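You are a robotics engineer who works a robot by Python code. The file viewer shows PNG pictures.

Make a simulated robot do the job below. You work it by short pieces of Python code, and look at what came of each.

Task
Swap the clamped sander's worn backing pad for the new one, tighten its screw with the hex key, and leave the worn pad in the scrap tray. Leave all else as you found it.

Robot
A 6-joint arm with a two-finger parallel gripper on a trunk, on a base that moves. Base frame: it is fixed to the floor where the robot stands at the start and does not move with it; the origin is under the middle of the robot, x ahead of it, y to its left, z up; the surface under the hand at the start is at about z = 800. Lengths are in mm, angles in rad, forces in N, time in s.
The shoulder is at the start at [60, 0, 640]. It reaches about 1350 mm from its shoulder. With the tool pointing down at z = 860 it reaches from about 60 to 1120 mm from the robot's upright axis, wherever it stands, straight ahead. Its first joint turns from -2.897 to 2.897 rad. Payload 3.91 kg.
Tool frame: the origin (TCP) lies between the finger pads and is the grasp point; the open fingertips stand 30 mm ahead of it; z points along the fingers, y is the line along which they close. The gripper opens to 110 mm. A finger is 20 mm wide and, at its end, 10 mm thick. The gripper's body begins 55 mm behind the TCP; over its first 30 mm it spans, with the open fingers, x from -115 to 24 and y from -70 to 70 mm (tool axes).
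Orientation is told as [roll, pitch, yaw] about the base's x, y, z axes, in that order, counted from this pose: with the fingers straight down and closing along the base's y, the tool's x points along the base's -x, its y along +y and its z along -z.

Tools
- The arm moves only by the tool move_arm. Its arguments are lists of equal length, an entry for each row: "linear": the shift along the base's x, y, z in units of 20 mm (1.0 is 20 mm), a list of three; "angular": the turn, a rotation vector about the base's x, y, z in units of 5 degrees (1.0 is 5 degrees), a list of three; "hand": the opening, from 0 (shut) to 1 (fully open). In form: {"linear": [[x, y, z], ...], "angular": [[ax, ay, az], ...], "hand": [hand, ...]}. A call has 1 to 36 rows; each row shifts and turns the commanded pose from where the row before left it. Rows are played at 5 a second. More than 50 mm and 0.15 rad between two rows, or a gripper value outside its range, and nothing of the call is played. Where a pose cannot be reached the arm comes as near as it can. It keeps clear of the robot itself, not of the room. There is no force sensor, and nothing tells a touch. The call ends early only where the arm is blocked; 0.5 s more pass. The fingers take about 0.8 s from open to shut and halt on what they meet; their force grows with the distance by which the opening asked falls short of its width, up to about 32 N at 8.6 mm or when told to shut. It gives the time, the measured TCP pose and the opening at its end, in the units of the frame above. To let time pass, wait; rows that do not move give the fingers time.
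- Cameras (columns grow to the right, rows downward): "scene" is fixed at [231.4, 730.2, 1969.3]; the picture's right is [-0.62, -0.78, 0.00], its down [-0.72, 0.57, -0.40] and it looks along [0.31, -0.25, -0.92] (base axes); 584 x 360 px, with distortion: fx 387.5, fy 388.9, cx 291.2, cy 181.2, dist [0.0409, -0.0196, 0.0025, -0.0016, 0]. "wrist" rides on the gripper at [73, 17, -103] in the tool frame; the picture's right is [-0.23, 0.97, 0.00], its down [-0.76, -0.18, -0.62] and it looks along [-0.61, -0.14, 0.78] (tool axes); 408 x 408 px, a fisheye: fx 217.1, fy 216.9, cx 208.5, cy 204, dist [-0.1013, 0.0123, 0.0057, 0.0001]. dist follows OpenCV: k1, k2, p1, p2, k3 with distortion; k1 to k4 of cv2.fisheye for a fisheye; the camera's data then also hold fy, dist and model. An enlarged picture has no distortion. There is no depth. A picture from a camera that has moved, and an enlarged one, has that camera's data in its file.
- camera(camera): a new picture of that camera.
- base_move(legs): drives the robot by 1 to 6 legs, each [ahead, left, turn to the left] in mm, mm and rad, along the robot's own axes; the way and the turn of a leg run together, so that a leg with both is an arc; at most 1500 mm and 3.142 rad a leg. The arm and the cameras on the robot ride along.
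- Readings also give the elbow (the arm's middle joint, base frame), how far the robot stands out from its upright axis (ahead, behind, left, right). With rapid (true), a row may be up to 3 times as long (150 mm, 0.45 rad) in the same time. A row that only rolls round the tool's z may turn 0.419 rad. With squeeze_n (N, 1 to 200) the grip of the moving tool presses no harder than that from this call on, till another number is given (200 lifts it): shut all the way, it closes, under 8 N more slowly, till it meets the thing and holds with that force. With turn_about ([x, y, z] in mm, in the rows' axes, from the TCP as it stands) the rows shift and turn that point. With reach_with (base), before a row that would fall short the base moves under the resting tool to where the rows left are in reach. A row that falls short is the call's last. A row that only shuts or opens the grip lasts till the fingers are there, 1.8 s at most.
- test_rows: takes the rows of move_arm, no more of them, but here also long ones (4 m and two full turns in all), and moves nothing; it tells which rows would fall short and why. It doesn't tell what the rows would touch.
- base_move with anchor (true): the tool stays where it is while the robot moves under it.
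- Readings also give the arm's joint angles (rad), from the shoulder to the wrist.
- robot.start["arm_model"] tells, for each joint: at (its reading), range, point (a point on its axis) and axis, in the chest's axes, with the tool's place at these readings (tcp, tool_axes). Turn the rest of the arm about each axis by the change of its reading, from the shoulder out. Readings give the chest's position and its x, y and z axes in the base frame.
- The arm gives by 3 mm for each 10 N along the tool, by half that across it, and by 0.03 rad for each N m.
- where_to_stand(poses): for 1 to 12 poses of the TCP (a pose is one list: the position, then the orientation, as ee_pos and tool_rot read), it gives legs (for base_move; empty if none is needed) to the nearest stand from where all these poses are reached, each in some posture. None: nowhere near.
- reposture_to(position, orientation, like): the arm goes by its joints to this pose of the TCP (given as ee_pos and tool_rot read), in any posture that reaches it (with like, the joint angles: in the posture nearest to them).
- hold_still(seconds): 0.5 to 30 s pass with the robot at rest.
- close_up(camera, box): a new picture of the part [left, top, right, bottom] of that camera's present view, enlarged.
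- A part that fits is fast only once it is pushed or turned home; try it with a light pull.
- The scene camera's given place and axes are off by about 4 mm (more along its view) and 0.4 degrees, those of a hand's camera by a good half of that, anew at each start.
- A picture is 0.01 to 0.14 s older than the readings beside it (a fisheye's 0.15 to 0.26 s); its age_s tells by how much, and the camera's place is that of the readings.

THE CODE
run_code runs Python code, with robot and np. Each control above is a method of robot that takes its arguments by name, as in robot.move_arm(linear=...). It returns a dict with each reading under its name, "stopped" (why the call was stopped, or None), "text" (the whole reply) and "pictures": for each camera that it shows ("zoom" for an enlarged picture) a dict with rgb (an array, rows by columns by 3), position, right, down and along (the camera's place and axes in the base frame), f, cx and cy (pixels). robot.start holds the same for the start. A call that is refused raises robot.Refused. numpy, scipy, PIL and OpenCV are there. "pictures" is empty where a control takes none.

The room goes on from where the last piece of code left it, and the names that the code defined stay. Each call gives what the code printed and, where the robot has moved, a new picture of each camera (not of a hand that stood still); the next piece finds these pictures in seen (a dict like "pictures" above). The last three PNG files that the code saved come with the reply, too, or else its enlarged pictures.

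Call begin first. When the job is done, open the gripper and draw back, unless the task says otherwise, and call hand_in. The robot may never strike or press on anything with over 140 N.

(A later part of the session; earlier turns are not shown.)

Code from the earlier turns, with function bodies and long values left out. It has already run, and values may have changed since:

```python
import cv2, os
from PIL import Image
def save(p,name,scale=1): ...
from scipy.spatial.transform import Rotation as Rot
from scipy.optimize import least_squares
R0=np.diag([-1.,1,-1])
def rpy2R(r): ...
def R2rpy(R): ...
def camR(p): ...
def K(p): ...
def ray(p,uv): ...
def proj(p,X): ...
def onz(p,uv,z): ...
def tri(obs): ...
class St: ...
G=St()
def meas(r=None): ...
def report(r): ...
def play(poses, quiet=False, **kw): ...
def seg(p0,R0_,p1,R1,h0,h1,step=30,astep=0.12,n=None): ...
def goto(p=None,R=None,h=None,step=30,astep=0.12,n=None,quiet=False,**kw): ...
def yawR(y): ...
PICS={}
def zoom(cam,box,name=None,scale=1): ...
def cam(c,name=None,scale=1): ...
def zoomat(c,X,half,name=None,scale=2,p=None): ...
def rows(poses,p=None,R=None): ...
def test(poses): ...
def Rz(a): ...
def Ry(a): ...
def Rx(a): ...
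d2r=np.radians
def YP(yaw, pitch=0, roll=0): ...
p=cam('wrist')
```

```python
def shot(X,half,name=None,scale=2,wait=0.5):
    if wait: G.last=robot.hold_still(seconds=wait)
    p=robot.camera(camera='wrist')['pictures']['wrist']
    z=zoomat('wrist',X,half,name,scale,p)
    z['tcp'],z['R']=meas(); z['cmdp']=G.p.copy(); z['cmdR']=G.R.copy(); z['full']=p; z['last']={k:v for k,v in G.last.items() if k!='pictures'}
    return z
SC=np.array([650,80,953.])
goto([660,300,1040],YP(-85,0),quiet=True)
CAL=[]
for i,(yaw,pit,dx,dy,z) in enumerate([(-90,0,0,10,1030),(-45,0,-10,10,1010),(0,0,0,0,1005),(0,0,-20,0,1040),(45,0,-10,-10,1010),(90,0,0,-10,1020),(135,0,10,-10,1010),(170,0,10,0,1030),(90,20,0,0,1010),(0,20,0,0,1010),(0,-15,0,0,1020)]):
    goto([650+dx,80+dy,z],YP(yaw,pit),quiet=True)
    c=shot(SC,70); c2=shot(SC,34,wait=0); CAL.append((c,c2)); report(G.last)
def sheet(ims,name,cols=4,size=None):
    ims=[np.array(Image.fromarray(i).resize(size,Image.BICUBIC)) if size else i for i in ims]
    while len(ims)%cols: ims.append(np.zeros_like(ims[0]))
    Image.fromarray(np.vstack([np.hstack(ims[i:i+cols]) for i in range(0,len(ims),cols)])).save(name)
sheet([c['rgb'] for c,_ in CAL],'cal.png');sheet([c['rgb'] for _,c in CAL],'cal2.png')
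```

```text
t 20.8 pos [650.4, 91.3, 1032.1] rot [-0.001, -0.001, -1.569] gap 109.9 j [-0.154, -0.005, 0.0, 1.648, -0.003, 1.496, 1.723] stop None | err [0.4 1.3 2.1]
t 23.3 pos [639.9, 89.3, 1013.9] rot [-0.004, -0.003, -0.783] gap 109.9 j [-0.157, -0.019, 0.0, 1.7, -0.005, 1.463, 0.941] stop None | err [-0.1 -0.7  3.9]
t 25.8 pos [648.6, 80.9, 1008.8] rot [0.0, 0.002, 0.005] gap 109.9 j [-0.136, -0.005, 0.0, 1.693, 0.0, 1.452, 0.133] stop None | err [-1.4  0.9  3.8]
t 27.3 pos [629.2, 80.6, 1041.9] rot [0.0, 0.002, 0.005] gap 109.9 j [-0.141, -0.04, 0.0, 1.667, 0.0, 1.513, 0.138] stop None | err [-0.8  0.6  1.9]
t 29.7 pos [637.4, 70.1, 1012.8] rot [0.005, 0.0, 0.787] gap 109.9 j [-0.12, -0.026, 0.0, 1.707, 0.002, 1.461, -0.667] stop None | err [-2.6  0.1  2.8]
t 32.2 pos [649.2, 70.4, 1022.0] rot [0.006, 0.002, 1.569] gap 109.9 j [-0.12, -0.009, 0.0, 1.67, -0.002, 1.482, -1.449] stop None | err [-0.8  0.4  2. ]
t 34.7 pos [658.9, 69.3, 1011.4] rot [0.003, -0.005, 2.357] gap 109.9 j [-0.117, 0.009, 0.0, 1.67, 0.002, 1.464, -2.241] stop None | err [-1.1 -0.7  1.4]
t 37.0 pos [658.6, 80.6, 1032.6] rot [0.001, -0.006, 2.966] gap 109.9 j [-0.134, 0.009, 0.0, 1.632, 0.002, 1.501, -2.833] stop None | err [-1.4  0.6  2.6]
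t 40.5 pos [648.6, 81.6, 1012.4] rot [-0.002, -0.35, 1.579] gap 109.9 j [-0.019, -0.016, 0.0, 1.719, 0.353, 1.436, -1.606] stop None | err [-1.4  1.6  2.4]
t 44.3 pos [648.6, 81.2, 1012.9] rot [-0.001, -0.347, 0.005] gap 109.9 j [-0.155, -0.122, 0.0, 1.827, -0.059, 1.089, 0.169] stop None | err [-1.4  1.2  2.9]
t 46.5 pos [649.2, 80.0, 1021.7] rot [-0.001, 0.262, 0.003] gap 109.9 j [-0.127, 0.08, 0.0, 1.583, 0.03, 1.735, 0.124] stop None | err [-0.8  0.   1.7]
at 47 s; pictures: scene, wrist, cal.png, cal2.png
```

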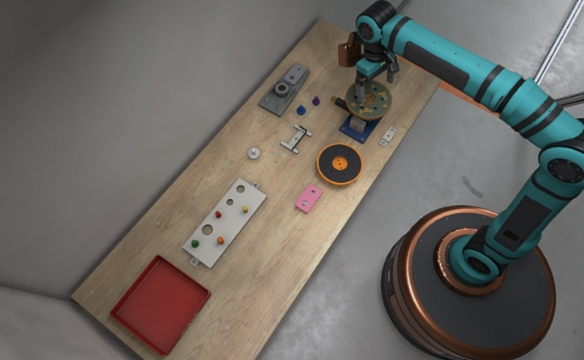

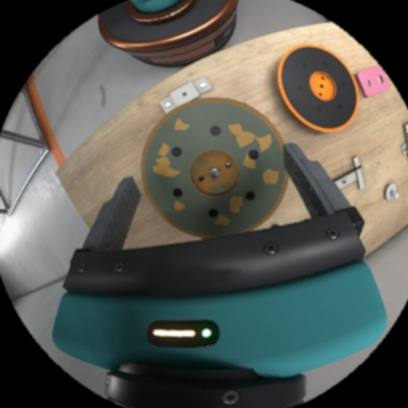

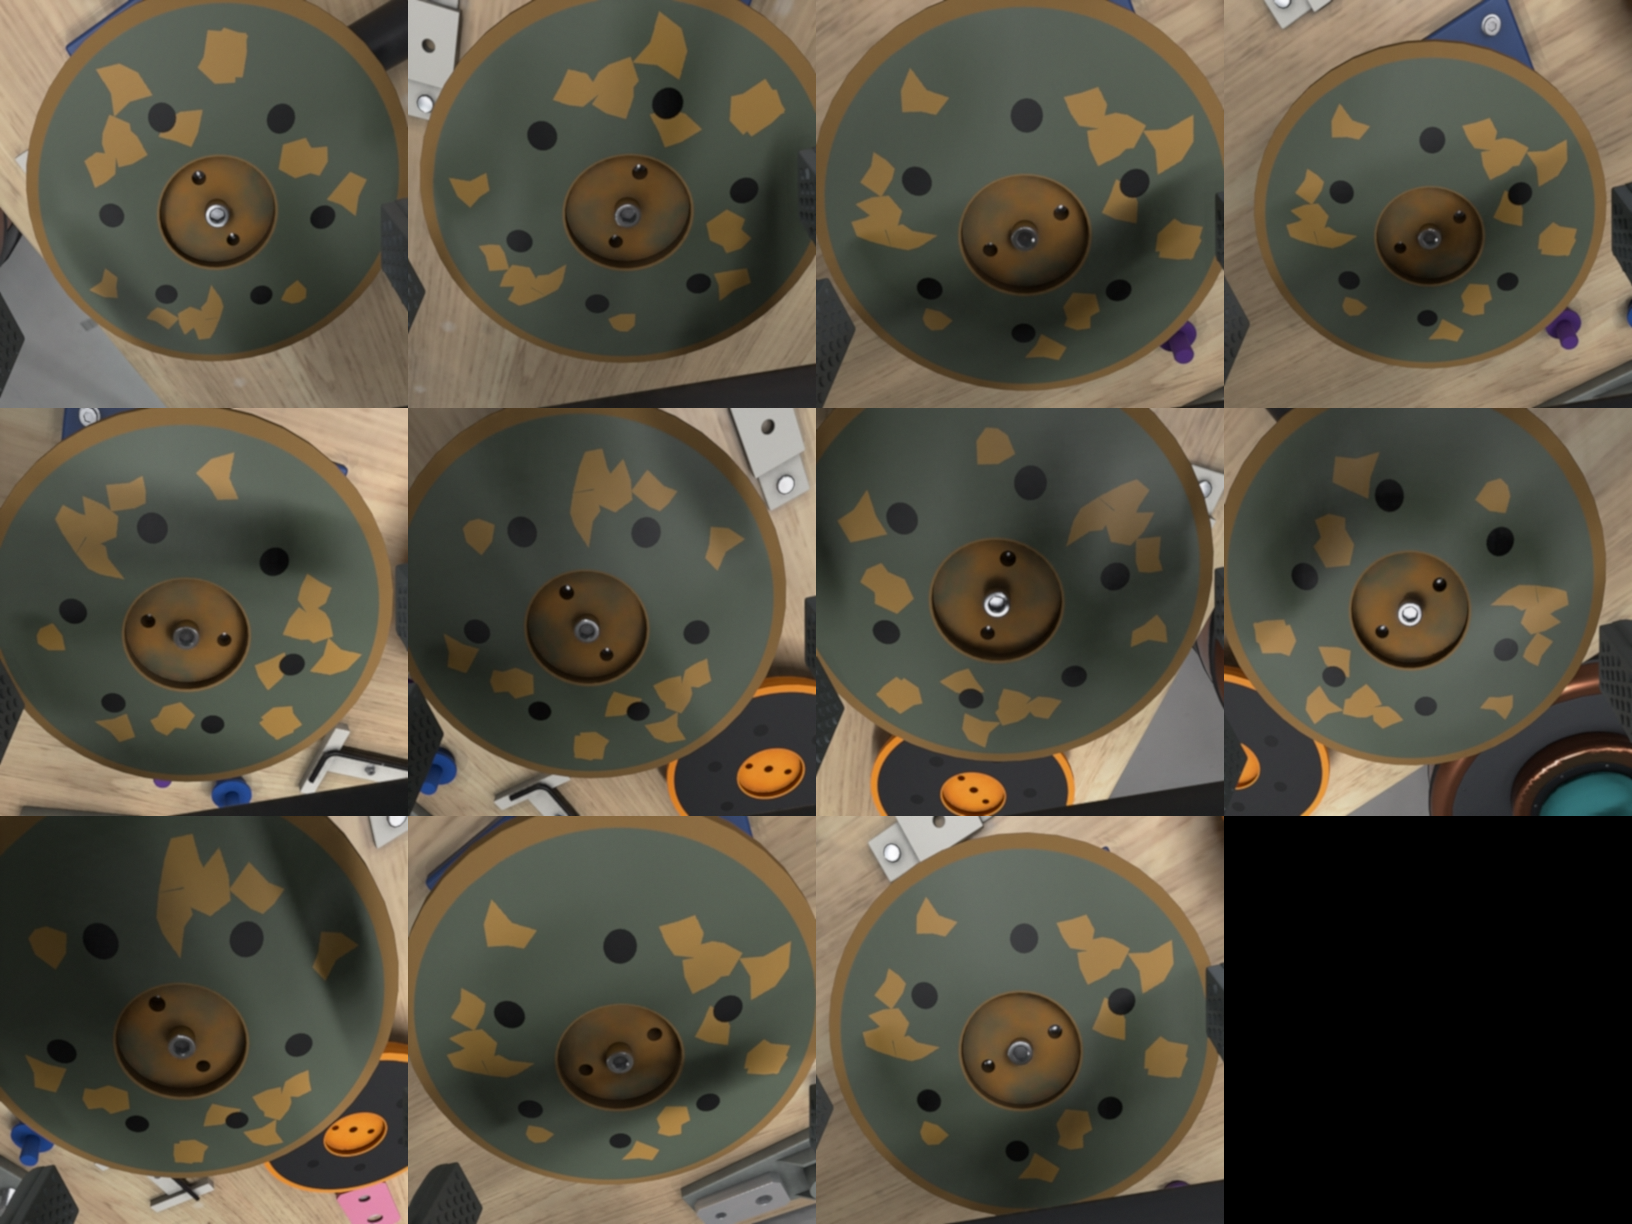

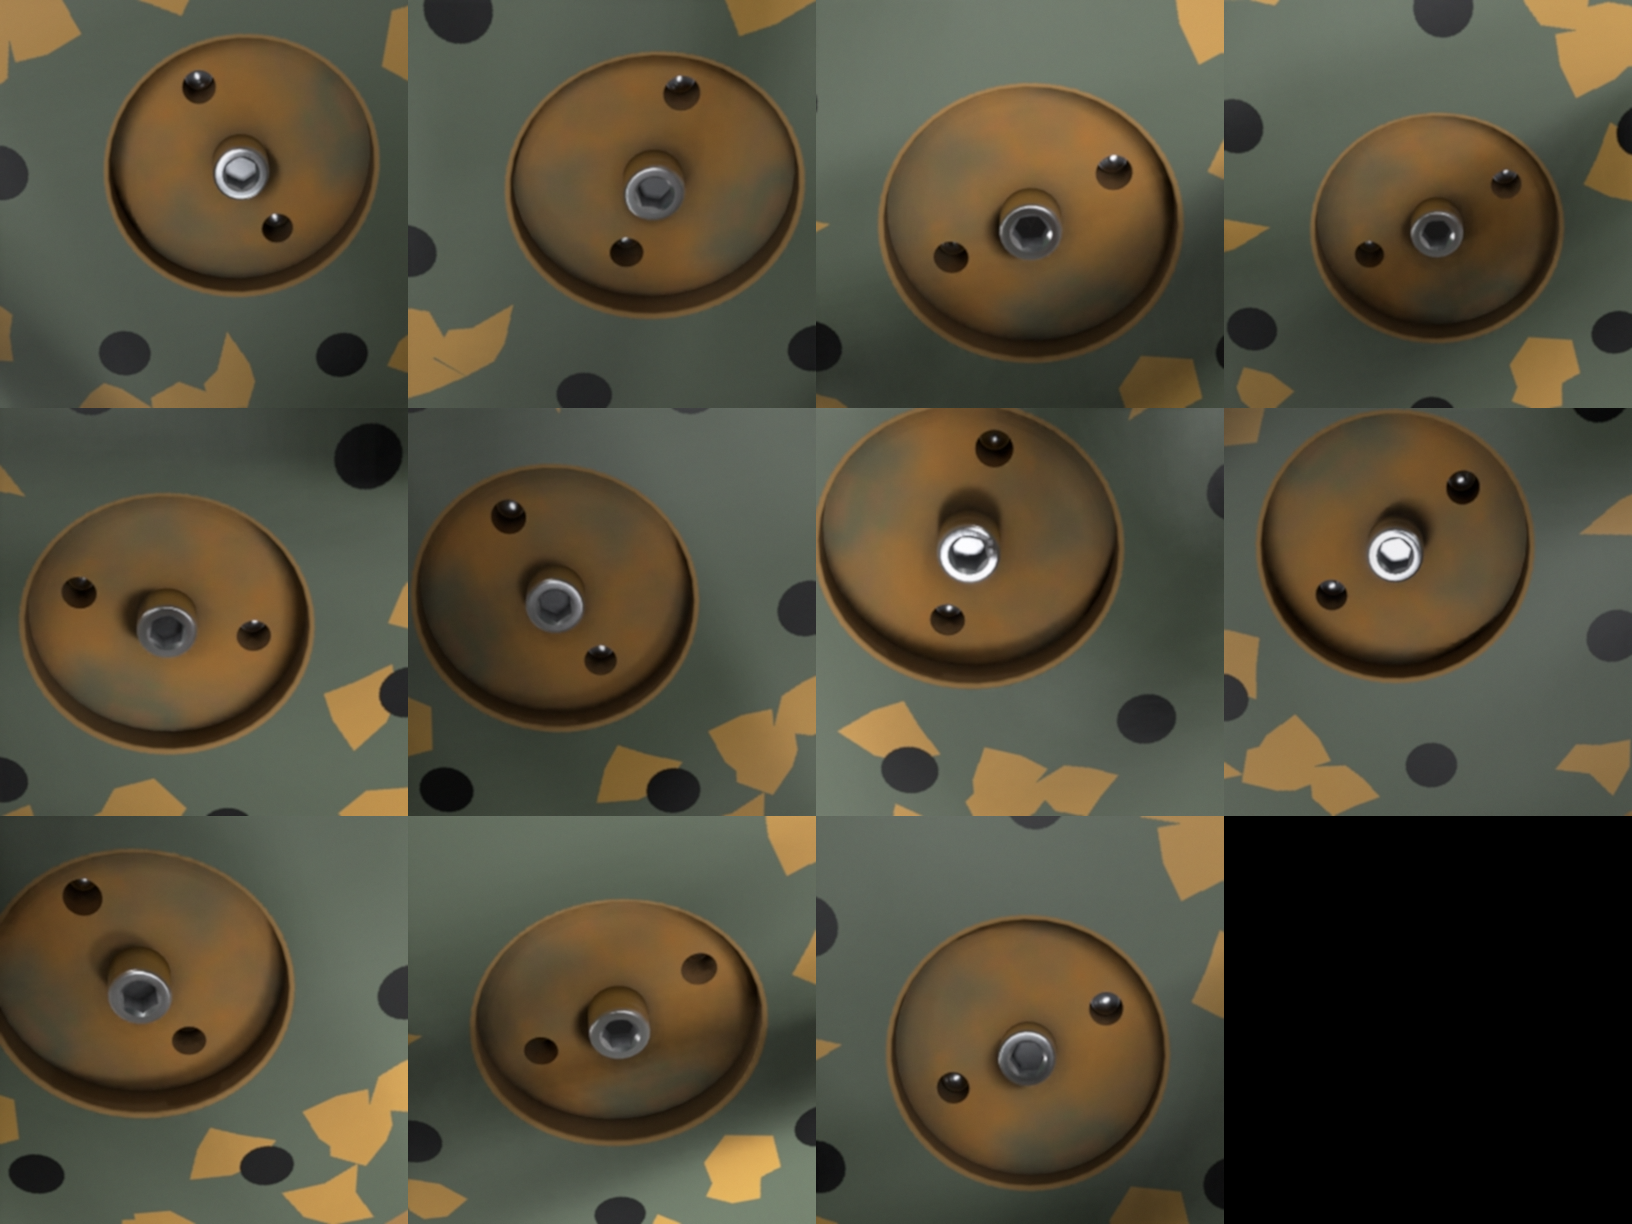

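```python
from scipy.ndimage import map_coordinates, gaussian_filter
def circ(c,r,n=48,Rm=None):
    a=np.arange(n)*2*np.pi/n
    P=np.c_[r*np.cos(a),r*np.sin(a),0*a]
    return np.array(c)+(P if Rm is None else P@Rm.T)
def blob(p,uv,rad,sign=1):
    g=gaussian_filter(p['rgb'][...,1].astype(float),0.7)
    c=np.array(uv,float)
    for it in range(3):
        pts=[]
        for a in np.arange(36)*2*np.pi/36:
            d=np.array([np.cos(a),np.sin(a)]); s=np.arange(rad*0.45,rad*1.6,0.2)
            v=np.log(map_coordinates(g,[c[1]+s*d[1],c[0]+s*d[0]],order=1)+20)
            k=np.argmax(sign*np.gradient(v)); pts.append(c+s[k]*d)
        pts=np.array(pts,np.float32); e=cv2.fitEllipse(pts)
        for j in range(2):
            q=(pts-e[0])@Rz(d2r(e[2]))[:2,:2]/(np.array(e[1])/2); res=np.abs(np.linalg.norm(q,axis=1)-1)
            pts=pts[res<=np.quantile(res,0.85)]; e=cv2.fitEllipse(pts)
        c=np.array(e[0])
    return c,e[1]
man=[[(162,117),(281,118),(322,216),(261,295),(166,294),(112,215)],
[(542,135),(667,103),(744,190),(698,283),(597,303),(519,241)],
[(1026,115),(1134,183),(1118,290),(1023,332),(929,288),(917,181)],
[(1432,140),(1520,193),(1508,281),(1427,318),(1349,280),(1341,192)],
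[(152,528),(274,561),(292,664),(212,724),(113,703),(73,611)],
[(522,532),(646,532),(696,632),(638,711),(539,711),(477,631)],
[(1030,482),(1115,576),(1074,676),(971,698),(886,632),(902,518)],
[(1389,495),(1500,541),(1505,649),(1426,706),(1334,676),(1304,576)],
[(100,941),(246,939),(298,1044),(236,1120),(137,1123),(62,1051)],
[(620,946),(727,1008),(708,1102),(620,1140),(530,1108),(509,1014)],
[(1024,938),(1121,1001),(1110,1108),(1017,1151),(929,1100),(924,995)]]
OBS=[]
for i,(c,_) in enumerate(CAL):
    uv=np.array([blob(c,np.array(m)-[408*(i%4),408*(i//4)],14)[0] for m in man[i]])
    X=onz(c,uv,950); ctr=X.mean(0); a=np.degrees(np.arctan2(*(X-ctr)[:,1::-1].T)); o=np.argsort((a+40)%360)
    print(ctr,np.linalg.norm(X-ctr,axis=1).mean().round(1),a[o].round(0))
    OBS.append(uv[o])
for c,_ in CAL[:4]:
    print(c['R'].T@(c['position']-c['tcp']), Rot.from_matrix(c['R'].T@camR(c)).as_rotvec())
```

```text
[657.812  85.147 950.   ] 39.9 [ -13.   47.  107.  167. -134.  -73.]
[654.735  84.758 950.   ] 39.8 [ -14.   46.  107.  167. -134.  -73.]
[654.292  80.644 950.   ] 39.7 [ -14.   46.  106.  166. -134.  -73.]
[655.076  81.119 950.   ] 40.3 [ -14.   47.  106.  167. -133.  -74.]
[655.648  77.381 950.   ] 39.9 [ -14.   46.  106.  166. -133.  -74.]
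[658.309  76.823 950.   ] 40.0 [ -14.   46.  107.  166. -133.  -73.]
[661.706  75.823 950.   ] 39.7 [ -13.   46.  106.  166. -134.  -74.]
[662.506  80.359 950.   ] 40.3 [ -14.   47.  106.  166. -133.  -74.]
[658.512  72.811 950.   ] 39.2 [ -13.   47.  107.  167. -133.  -73.]
[651.964  80.171 950.   ] 39.4 [ -14.   47.  106.  166. -133.  -73.]
[655.363  80.359 950.   ] 39.8 [ -14.   46.  106.  166. -134.  -74.]
[  72.871   14.729 -102.188] [-0.481 -0.603  1.723]
[  76.089   17.948 -101.901] [-0.477 -0.604  1.723]
[  72.618   17.262 -101.655] [-0.477 -0.605  1.725]
[  73.118   18.265 -103.954] [-0.478 -0.604  1.725]
at 47 s; pictures: none, as the robot has not moved
```

```python
HE_t0=np.array([73,17,-103.]); HE_R0=Rot.from_rotvec(np.mean([Rot.from_matrix(c['R'].T@camR(c)).as_rotvec() for c,_ in CAL],0)).as_matrix()
print(np.mean([c['R'].T@(c['position']-c['tcp']) for c,_ in CAL],0),np.std([c['R'].T@(c['position']-c['tcp']) for c,_ in CAL],0))
AM=robot.start['arm_model']
def fk(r,chest=None):
    q=np.array(r['joint angles']);T=np.eye(4)
    for i in range(7):
        ax=np.array(AM['axis'][i]);
        if np.linalg.norm(ax)<.1: continue
        Rm=Rot.from_rotvec(ax/np.linalg.norm(ax)*(q[i]-AM['at'][i])).as_matrix();pt=np.array(AM['point'][i])
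        M=np.eye(4);M[:3,:3]=Rm;M[:3,3]=pt-Rm@pt;T=T@M
    p=T[:3,:3]@np.array(AM['tcp'])+T[:3,3];R=T[:3,:3]@np.array(AM['tool_axes']).T
    if chest is None: cp=np.array(r['chest position']);cR=np.array(r['chest axes']).T
    else: cp,cR=chest
    U,S,V=np.linalg.svd(cR@R)
    return cp+cR@p,U@V
def withpose(c,pos,Rm):
    d=dict(c);d['position']=pos;d['right'],d['down'],d['along']=Rm.T;return d
def src(c,mode):
    if mode=='cmd': return c['cmdp'],c['cmdR']
    if mode=='meas': return c['tcp'],c['R']
    if mode=='cam': R=camR(c)@HE_R0.T; return c['position']-R@HE_t0,R
    if mode=='fk': return fk(c['last'],(np.array([62,0,639.5]),np.array(robot.start['chest axes']).T))
    if mode=='fkc': return fk(c['last'])
def holes(x): 
    a=x[4]+np.arange(6)*np.pi/3
    return x[:3]+np.c_[x[3]*np.cos(a),x[3]*np.sin(a),0*a]
for mode in ['cmd','meas','cam','fk','fkc']:
    def res(x):
        out=[]
        for (c,_),uv in zip(CAL,OBS):
            p,R=src(c,mode); cc=withpose(c,p+R@(HE_t0+x[5:8]),R@HE_R0@Rot.from_rotvec(x[8:11]/100).as_matrix())
            out.append((proj(cc,holes(x))-uv).ravel())
        return np.r_[np.concatenate(out),x[5:8]*0.3,x[8:11]*1]
    s=least_squares(res,np.r_[658,80,950,40,d2r(-14),np.zeros(6)])
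    e=s.fun[:-6].reshape(len(CAL),6,2)
    print(mode,s.x,'rms px',np.sqrt((e**2).mean()).round(2));print(e.mean(1).round(1).T)
for c,_ in CAL: print(c['last']['chest position'],c['last']['robot x, y, heading'],np.array(c['last']['chest axes'])[2], src(c,'fk')[0]-c['cmdp'], src(c,'cam')[0]-c['cmdp'])
```

```text
[  73.19    17.066 -102.852] [1.174 1.046 0.822]
cmd [660.471  79.578 939.453  41.525  -0.238  -0.787   0.487   1.507  -0.233   0.256   0.128] rms px 0.94
[[ 1.5 -0.1 -0.3  0.1 -0.   0.1  0.5 -1.9 -0.7  0.8  0. ]
 [-0.   1.   1.3 -0.4 -0.3 -1.2 -0.7  2.   0.1 -0.8 -1. ]]
meas [659.607  79.772 940.98   42.615  -0.23    2.478   1.06   -1.358  -0.917   0.223  -0.517] rms px 1.77
[[-0.   0.5 -0.6 -0.1 -1.8  1.  -0.4 -0.3 -0.1  0.4  1.5]
 [ 3.7 -5.1  1.5 -0.1  2.  -0.7  1.3 -0.4 -2.1  1.4 -1.5]]
cam [659.08   80.356 941.041  42.321  -0.254  -1.996   1.975  -2.793   1.113  -1.109   1.462] rms px 1.37
[[ 1.8 -0.  -0.5 -1.6  0.6 -0.9 -2.   0.6  0.6 -0.1  1.4]
 [ 0.6  1.3 -0.6 -1.2 -2.1 -1.6  1.9 -0.6  2.  -1.3  1.5]]
fk [656.972  79.87  943.527  42.726  -0.237   1.889   2.012  -2.741  -0.425  -0.209  -0.012] rms px 0.71
[[ 0.9 -0.  -0.7  0.2  0.4 -0.4  1.1 -1.4  0.6 -0.4 -0.3]
 [ 0.3 -0.3 -1.2 -0.6  1.3  0.2 -0.6  0.1 -0.4  0.5  0.6]]
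fkc [656.075  79.275 942.282  42.977  -0.238   2.596   2.266  -2.386  -0.558  -0.286   0.124] rms px 0.68
[[ 0.8 -0.  -0.7  0.2  0.4 -0.4  1.1 -1.4  0.4 -0.1 -0.4]
 [ 0.4 -0.3 -1.  -0.5  1.2  0.3 -0.6  0.2 -0.6  0.4  0.4]]
[61.0, -0.6, 639.6] [-1.6, -3.7, 0.002] [0.003 0.    1.   ] [-3.751  0.267  4.771] [-1.552  0.956  1.388]
[61.0, -0.6, 639.6] [-1.6, -3.7, 0.002] [0.003 0.    1.   ] [-3.319  0.122  4.452] [-1.692  2.111  2.783]
[61.0, -0.6, 639.6] [-1.6, -3.7, 0.002] [0.003 0.    1.   ] [-2.743  0.215  5.059] [-1.014  1.037  2.481]
[60.9, -0.6, 639.6] [-1.6, -3.7, 0.002] [0.003 0.    1.   ] [-3.64   0.239  4.708] [-0.84   1.857  2.914]
[61.0, -0.6, 639.6] [-1.6, -3.7, 0.002] [0.003 0.    1.   ] [-4.226 -0.308  4.681] [-1.526  0.707  3.272]
[61.0, -0.6, 639.6] [-1.6, -3.7, 0.002] [0.003 0.    1.   ] [-4.128  0.102  5.053] [-1.818  1.332  2.413]
[61.0, -0.6, 639.6] [-1.6, -3.7, 0.002] [0.003 0.    1.   ] [-3.569  0.406  4.336] [-1.645 -0.529  1.747]
[61.0, -0.6, 639.6] [-1.6, -3.7, 0.002] [0.003 0.    1.   ] [-4.56   0.584  5.204] [-1.528  1.87   3.577]
[61.0, -0.7, 639.6] [-1.6, -3.7, 0.002] [0.003 0.    1.   ] [-3.673  1.284  4.719] [-1.125  0.822  1.296]
[60.7, -0.7, 639.6] [-1.6, -3.7, 0.002] [0.003 0.    1.   ] [-3.073  0.713  4.293] [-1.48   0.968  2.786]
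[61.3, -0.6, 639.6] [-1.6, -3.7, 0.002] [0.003 0.    1.   ] [-4.638  0.713  4.768] [-2.397  1.172  1.238]
at 47 s; pictures: none, as the robot has not moved
```

```python
SC=np.array([659,80,941.])
XH=np.r_[659,79.8,941,42.3,-0.238]
new=[]
for i,(yaw,pit,roll,dx,dy,z) in enumerate([(0,0,0,60,0,1010),(0,0,0,-50,0,1010),(0,0,0,0,60,1030),(0,0,0,0,-60,1030),(0,0,0,0,0,1130),(0,0,0,0,0,990),(0,0,25,0,0,1010),(0,0,-25,0,0,1010),(0,35,0,0,0,1010),(0,-30,0,0,0,1010),(-90,30,0,0,0,1010),(90,-25,0,0,0,1010)]):
    goto([659+dx,80+dy,z],YP(yaw,pit,roll),quiet=True)
    c=shot(SC,62); new.append((c,None)); report(G.last)
goto([659,80,1020],YP(0),quiet=True)
def cmdcam(c,x=None):
    x=HEX if x is None else x
    p,R=c['cmdp'],c['cmdR']
    return withpose(c,p+R@(HE_t0+x[:3]),R@HE_R0@Rot.from_rotvec(x[3:6]/100).as_matrix())
HEX=np.array([-0.787,0.487,1.507,-0.233,0.256,0.128])
ims=[];OBS2=[]
for c,_ in new:
    cc=cmdcam(c);H=holes(np.r_[660.47,79.58,939.45,41.5,-0.238]);uv0=proj(cc,H);im=c['rgb'].copy();uv=[]
    for h,u in zip(H,uv0):
        rad=np.linalg.norm(proj(cc,circ(h,4.5))-u,axis=1).mean()
        try:
            b,ax=blob(c,u,rad)
        except Exception as e: b=u*np.nan
        if not(15<b[0]<393 and 15<b[1]<393) or np.linalg.norm(b-u)>8: b=b*np.nan
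        uv.append(b)
        if np.isfinite(b[0]): cv2.circle(im,tuple(int(round(t)) for t in b),2,(255,0,0),-1)
        cv2.circle(im,tuple(int(round(t)) for t in u),2,(0,255,0),-1)
    ims.append(im);OBS2.append(np.array(uv))
sheet(ims,'cal.png')
```

```text
t 48.3 pos [718.8, 81.0, 1011.8] rot [-0.002, -0.003, 0.003] gap 109.9 j [-0.122, 0.106, 0.0, 1.555, -0.002, 1.473, 0.119] stop None | err [-0.2  1.   1.8]
t 50.1 pos [607.8, 80.8, 1011.4] rot [-0.002, -0.002, 0.004] gap 109.9 j [-0.148, -0.077, 0.0, 1.759, -0.002, 1.452, 0.145] stop None | err [-1.2  0.8  1.4]
t 51.7 pos [658.6, 140.8, 1032.5] rot [-0.002, -0.002, 0.004] gap 109.9 j [-0.234, 0.026, 0.0, 1.614, -0.003, 1.497, 0.23] stop None | err [-0.4  0.8  2.5]
t 53.7 pos [657.6, 19.5, 1033.2] rot [-0.002, -0.002, 0.004] gap 109.9 j [-0.035, -0.002, 0.0, 1.642, -0.002, 1.494, 0.031] stop None | err [-1.4 -0.5  3.2]
t 55.6 pos [658.1, 82.1, 1133.0] rot [-0.002, -0.002, 0.004] gap 109.9 j [-0.138, 0.024, 0.0, 1.431, -0.002, 1.681, 0.133] stop None | err [-0.9  2.1  3. ]
t 57.7 pos [656.7, 80.5, 991.6] rot [-0.002, -0.002, 0.004] gap 109.9 j [-0.136, 0.007, 0.0, 1.709, -0.002, 1.421, 0.133] stop None | err [-2.3  0.5  1.6]
t 59.5 pos [657.7, 80.5, 1013.0] rot [0.433, -0.007, 0.006] gap 109.9 j [0.009, -0.002, 0.0, 1.714, 0.438, 1.44, -0.077] stop None | err [-1.3  0.5  3. ]
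t 62.2 pos [657.6, 81.0, 1012.7] rot [-0.44, -0.004, 0.002] gap 109.9 j [-0.276, 0.037, 0.0, 1.674, -0.422, 1.552, 0.309] stop None | err [-1.4  1.   2.7]
t 64.8 pos [657.6, 80.1, 1013.1] rot [-0.002, -0.609, 0.0] gap 109.9 j [-0.166, -0.183, 0.0, 1.927, -0.134, 0.798, 0.232] stop None | err [-1.4  0.1  3.1]
t 67.8 pos [658.9, 80.6, 1012.0] rot [0.0, 0.525, -0.002] gap 109.9 j [-0.115, 0.182, 0.0, 1.513, 0.061, 1.965, 0.126] stop None | err [-0.1  0.6  2. ]
t 72.1 pos [656.5, 81.3, 1012.2] rot [-0.002, -0.528, -1.57] gap 109.9 j [-0.3, 0.047, 0.0, 1.677, -0.503, 1.585, 1.909] stop None | err [-2.5  1.3  2.2]
t 78.7 pos [657.6, 81.1, 1013.0] rot [-0.004, 0.435, 1.568] gap 109.9 j [-0.274, 0.038, 0.0, 1.67, -0.421, 1.555, -1.26] stop None | err [-1.4  1.1  3. ]
at 82 s; pictures: scene, wrist, cal.png
```

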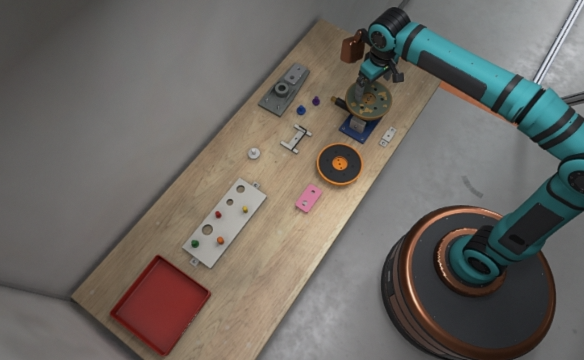

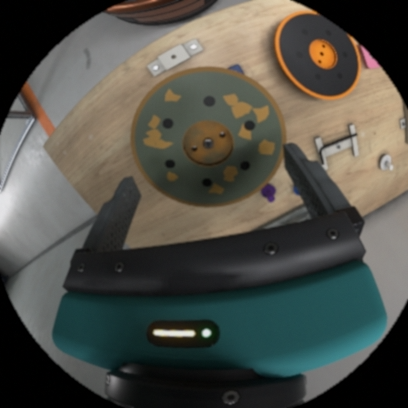

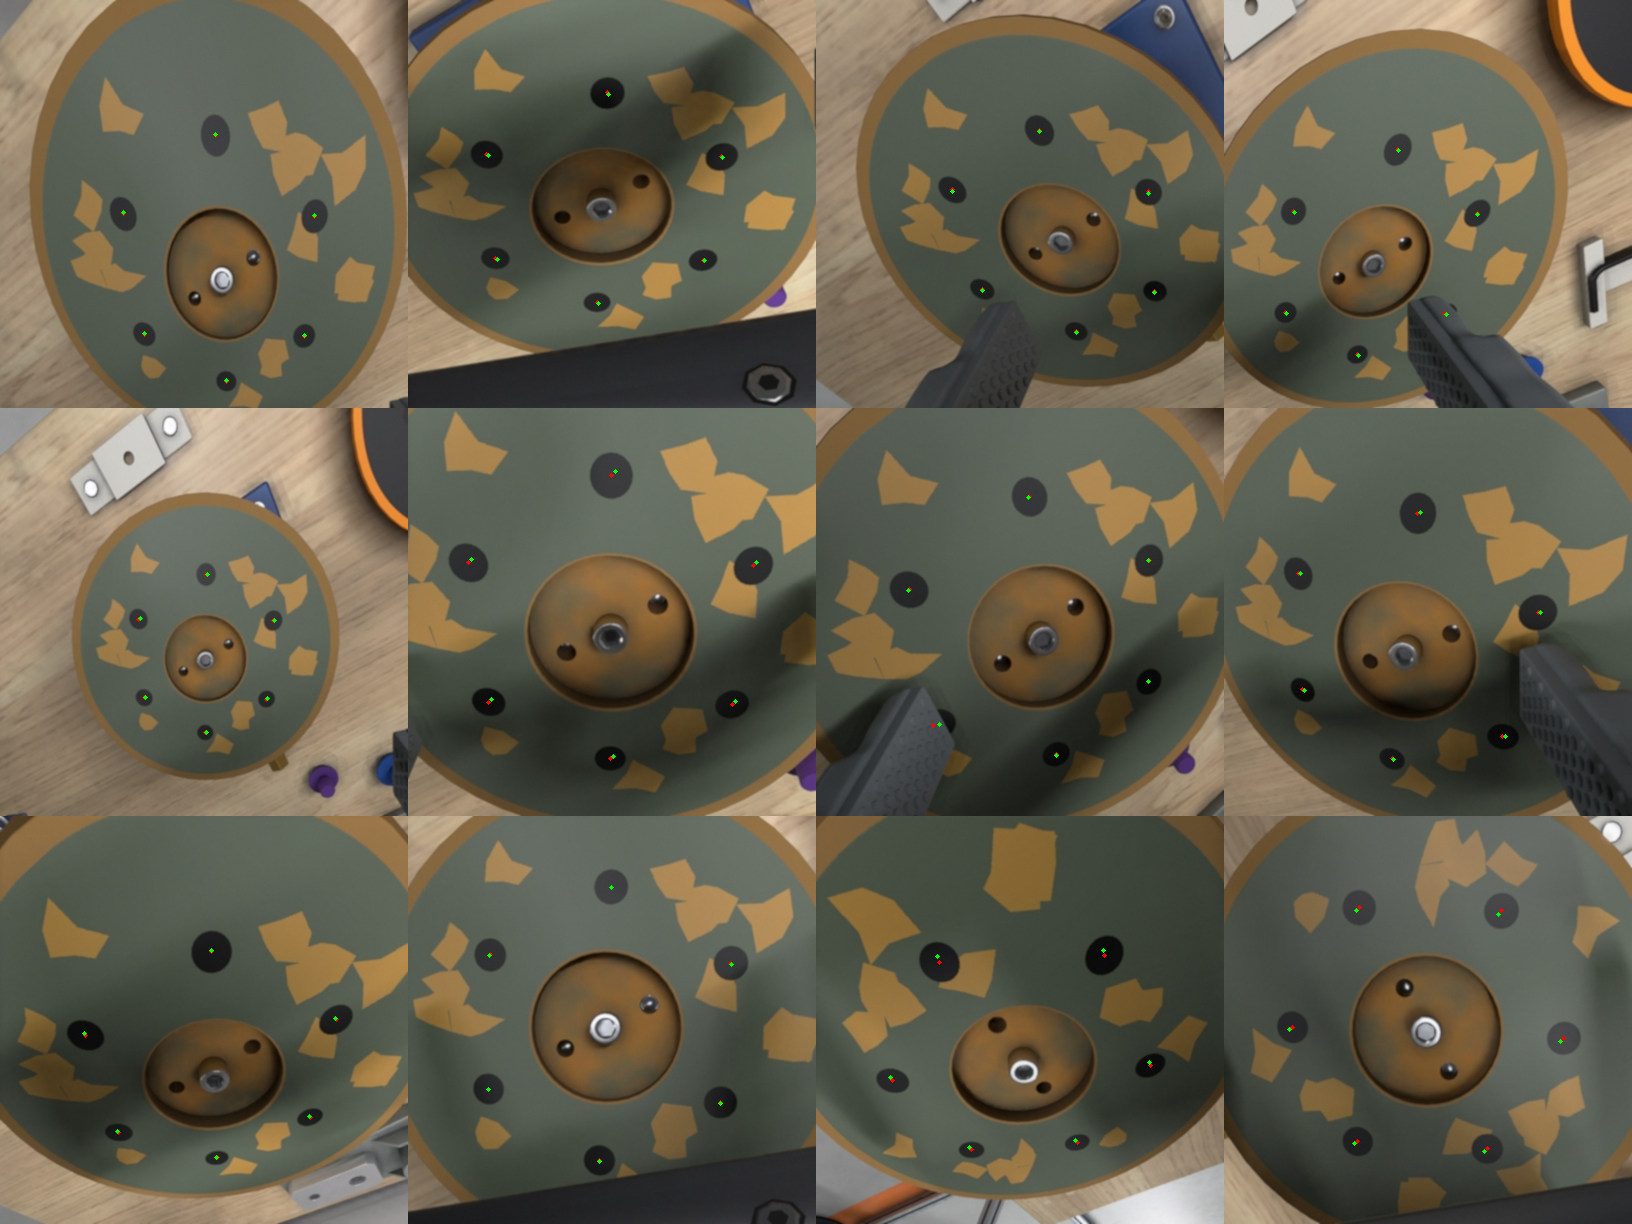

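```python
OBS2[3][1]=np.nan;OBS2[6][5]=np.nan
for o,(c,_) in zip(OBS2,new):
    pass
ALL=[c for c,_ in CAL]+[c for c,_ in new];AO=OBS+OBS2
def holes(x): 
    a=x[4]+np.arange(6)*np.pi/3
    return x[:3]+np.c_[x[3]*np.cos(a),x[3]*np.sin(a),0*a]
for mode in ['cmd','fk','fkc','cam']:
    def res(x):
        out=[]
        for i,(c,uv) in enumerate(zip(ALL,AO)):
            d=x[11+6*i:17+6*i]
            p,R=src(c,mode);p=p+d[:3];R=Rot.from_rotvec(d[3:]/1000).as_matrix()@R
            cc=withpose(c,p+R@(HE_t0+x[5:8]),R@HE_R0@Rot.from_rotvec(x[8:11]/100).as_matrix())
            out.append(np.nan_to_num(proj(cc,holes(x))-uv).ravel()/0.3)
        D=x[11:].reshape(-1,6)
        return np.r_[np.concatenate(out),(D/np.array([.4,.4,.4,3,3,3])).ravel(),x[5:8]/2,x[8:11]/0.5]
    s=least_squares(res,np.r_[658,80,940,41.5,d2r(-14),np.zeros(6+6*len(ALL))],loss='soft_l1',f_scale=2)
    D=s.x[11:].reshape(-1,6)
    print(mode,s.x[:11],s.cost,D.std(0))
    if mode=='cmd': HEX=s.x[5:11].copy();XH=s.x[:5].copy();DD=D.copy();print(D.round(1))
    if mode=='fkc': HEXF=s.x[5:11].copy();XHF=s.x[:5].copy()
```

```text
cmd [660.418  79.287 939.604  41.763  -0.24   -0.062   1.166   0.473  -0.433  -0.063   0.119] 48.1850632133267 [0.285 0.334 0.273 1.318 1.393 2.113]
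[[ 0.5 -0.4 -0.1 -0.6 -1.4 -0.9]
 [ 0.1 -0.3  0.3 -1.8  1.1  0.7]
 [ 0.3 -0.4  0.2 -0.1 -0.3  1.1]
 [ 0.  -0.  -0.6 -0.6  0.2  0.7]
 [-0.4 -0.3  0.3 -0.9  0.6 -0.4]
 [-0.2 -0.3 -0.3 -2.2  1.8 -4.1]
 [-0.1 -0.4 -0.2 -2.3  1.9 -0.6]
 [-0.4  0.5  0.1  0.2  1.7 -3. ]
 [ 0.   0.4 -0.4 -2.2 -1.9  2. ]
 [ 0.  -0.  -0.1  1.4 -0.1  1.5]
 [-0.5 -0.   0.1 -0.4  1.3  2.3]
 [ 0.1 -0.1  0.1 -0.6  0.1  1.5]
 [ 0.3  0.1 -0.3  0.3 -0.6  2.3]
 [ 0.2  0.2  0.2 -1.6 -1.1  1.4]
 [ 0.2 -0.1  0.2 -0.6 -2.3  1.1]
 [ 0.1  0.3 -0.1  3.7 -0.4  1.4]
 [-0.5  0.8 -0.4 -0.3  0.5  1.2]
 [ 0.   0.   0.2 -1.2 -2.1  3.1]
 [-0.1  0.2 -0.   0.8 -2.2 -0.5]
 [ 0.1 -0.5  0.1  1.   1.3 -3.2]
 [-0.  -0.2  0.6 -0.7  0.7 -2.3]
 [-0.3  0.5 -0.3 -1.6  0.5 -3.6]
 [ 0.6  0.1  0.2 -0.3 -2.8 -3.1]]
fk [656.688  79.7   944.851  42.005  -0.239   0.045   1.443  -1.044  -0.173  -0.237   0.23 ] 45.68165065605625 [0.238 0.285 0.432 0.857 1.242 0.769]
fkc [655.674  79.243 943.195  42.159  -0.241   0.394   1.696  -0.092  -0.17   -0.332   0.317] 46.326897213669916 [0.259 0.279 0.455 0.885 1.185 0.748]
cam [659.035  80.338 941.914  41.97   -0.238   0.099   1.328  -0.212  -0.298  -0.254   0.157] 80.84740463868695 [0.536 0.465 0.604 1.432 1.3   0.979]
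at 82 s; pictures: none, as the robot has not moved
```

```python
def refcam(c,d):
    p=c['cmdp']+d[:3];R=Rot.from_rotvec(d[3:]/1000).as_matrix()@c['cmdR']
    return withpose(c,p+R@(HE_t0+HEX[:3]),R@HE_R0@Rot.from_rotvec(HEX[3:6]/100).as_matrix())
V1=[refcam(c,d) for c,d in zip(ALL,DD)]
V2=[refcam(c2,d) for (_,c2),d in zip(CAL,DD)]
def edgepts(p,c,r,w=1.0,n=60,Rm=None,ch=None,sign=0,minstr=0):
    # edge points near a 3D circle; search +-w mm radially
    img=gaussian_filter(p['rgb'].astype(float),(0.6,0.6,0)); H,W=img.shape[:2]
    s=np.linspace(-w,w,41); UV=np.array([proj(p,circ(c,r+t,n,Rm)) for t in s])
    ok=(UV[...,0]>2).all(0)&(UV[...,0]<W-3).all(0)&(UV[...,1]>2).all(0)&(UV[...,1]<H-3).all(0)
    v=np.stack([map_coordinates(img[...,k],[UV[...,1],UV[...,0]],order=1) for k in range(3)],-1)
    g=np.gradient(v,axis=0)
    g=np.linalg.norm(g,axis=-1) if ch is None else (g@np.array(ch,float))
    k=g.argmax(0); st=g.max(0); ok&=(k>0)&(k<40)&(st>minstr)
    return UV[k,np.arange(n)][ok]
def fitcirc(views,x0,w=1.0,ch=None,its=3,fix=(),n=60,verbose=True):
    x=np.array(x0,float)
    for it in range(its):
        E=[(p,edgepts(p,x[:3],x[3],w,n,ch=ch)) for p in views]; E=[(p,e) for p,e in E if len(e)>3]
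        free=[i for i in range(4) if i not in fix]
        def res(y):
            z=x.copy();z[free]=y
            return np.concatenate([np.linalg.norm((onz(p,e,z[2])-z[:3])[:,:2],axis=1)-z[3] for p,e in E])
        s=least_squares(res,x[free],loss='cauchy',f_scale=0.12);x[free]=s.x
    if verbose: print(x,'inl',(np.abs(s.fun)<0.25).mean().round(2),len(s.fun))
    return x
def rect(p,c,half,px=400,z=None,R2=None):
    # top view: right = +x, up = +y
    t=(np.arange(px)+.5)/px*2*half-half
    X,Y=np.meshgrid(t,-t);P=np.c_[X.ravel(),Y.ravel(),0*X.ravel()]
    if R2 is not None: P=P@R2.T
    uv=proj(p,P+np.array(c)).astype(np.float32).reshape(px,px,2)
    return cv2.remap(p['rgb'],uv[...,0],uv[...,1],cv2.INTER_CUBIC)
print('recess face edge');fitcirc(V2,[660.4,79.3,939.6,22],1.2,ch=[-1,1,0.5])
print('face outer');fitcirc(V1,[660.4,79.3,939.6,71],3,ch=[1,-1,-0.5])
print('outer');fitcirc(V1,[660.4,79.3,939.6,75],2)
print('head');xs=fitcirc(V2,[660.4,79.3,939,4.3],1.0,ch=[1,0,-1.5])
for uv in [[(199,87),(681,92),(1114,171),(1506,183)],[(277,228),(626,251),(951,257),(1369,254)]]:
    X,e=tri([(V2[i],np.array(u)-[408*i,0]) for i,u in enumerate(uv)]);print(X,e)
    fitcirc(V2,[*X,2.6],0.8,ch=[1,1,0])
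sheet([rect(V2[i],xs[:3],8) for i in range(11)],'a.png')
```

```text
recess face edge
[660.396  79.319 939.911  23.7  ] inl 0.99 619
face outer
[660.377  79.201 939.612  69.613] inl 0.83 906
outer
[660.431  79.334 939.048  74.424] inl 0.78 779
head
[660.51   79.323 939.341   4.718] inl 0.89 660
[656.214  93.636 933.444] [0.194 0.043 0.103 0.103]
[656.234  93.616 933.693   2.826] inl 0.97 639
[664.594  65.078 933.652] [0.101 0.17  0.015 0.107]
[664.582  65.026 933.655   2.812] inl 0.98 657
at 82 s; pictures: a.png
```

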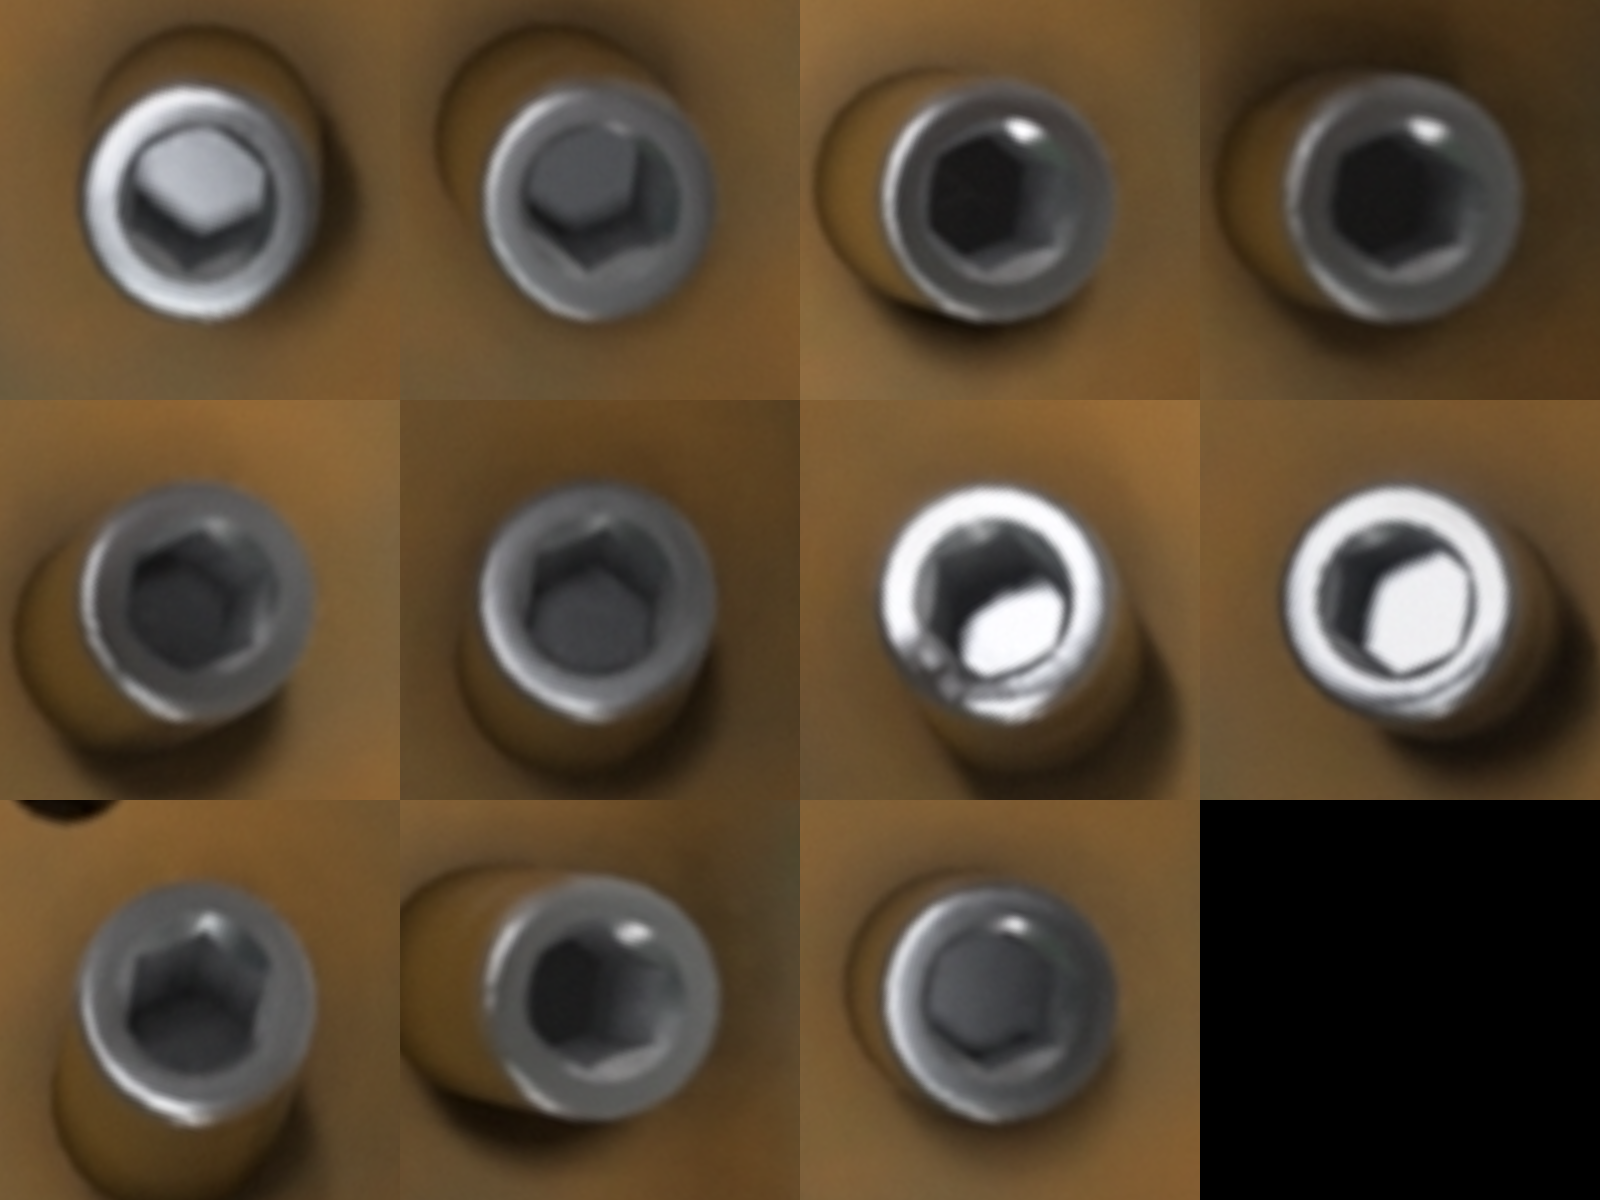

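```python
def vshot(X,half,name=None,scale=2,wait=0.5):
    return cmdcam(shot(X,half,name,scale,wait))
PK=[];NP=[];KY=[]
for p,R in [([560,48,1010],YP(0)),([500,48,1010],YP(0)),([570,0,1010],YP(0)),([540,100,1010],YP(-60))]:
    goto(p,R,quiet=True);PK.append(vshot([560,48,805],34))
goto([578,258,1010],YP(0),quiet=True)
for p,R in [([578,258,900],YP(90)),([578,258,900],YP(150)),([578,258,900],YP(45,-10)),([560,290,990],YP(0))]:
    goto(p,R,quiet=True);NP.append((vshot([578,258,830],80),vshot([578,258,830],34,wait=0)))
goto([745,300,1000],YP(0),quiet=True)
for p,R in [([745,300,880],YP(0)),([745,300,880],YP(75)),([745,300,880],YP(150)),([745,300,880],YP(75,20))]:
    goto(p,R,quiet=True);KY.append(vshot([745,300,808],60))
goto([745,300,960],YP(75))
sheet([c['rgb'] for c in PK]+[c['rgb'] for c,_ in NP]+[c['rgb'] for _,c in NP]+[c['rgb'] for c in KY],'a.png')
```

```text
t 122.1 pos [743.1, 301.5, 961.9] rot [0.002, 0.005, 1.313] gap 109.9 j [-0.415, 0.253, 0.0, 1.459, -0.003, 1.428, -0.895] stop None | err [-1.9  1.5  1.9]
at 122 s; pictures: scene, wrist, a.png
```

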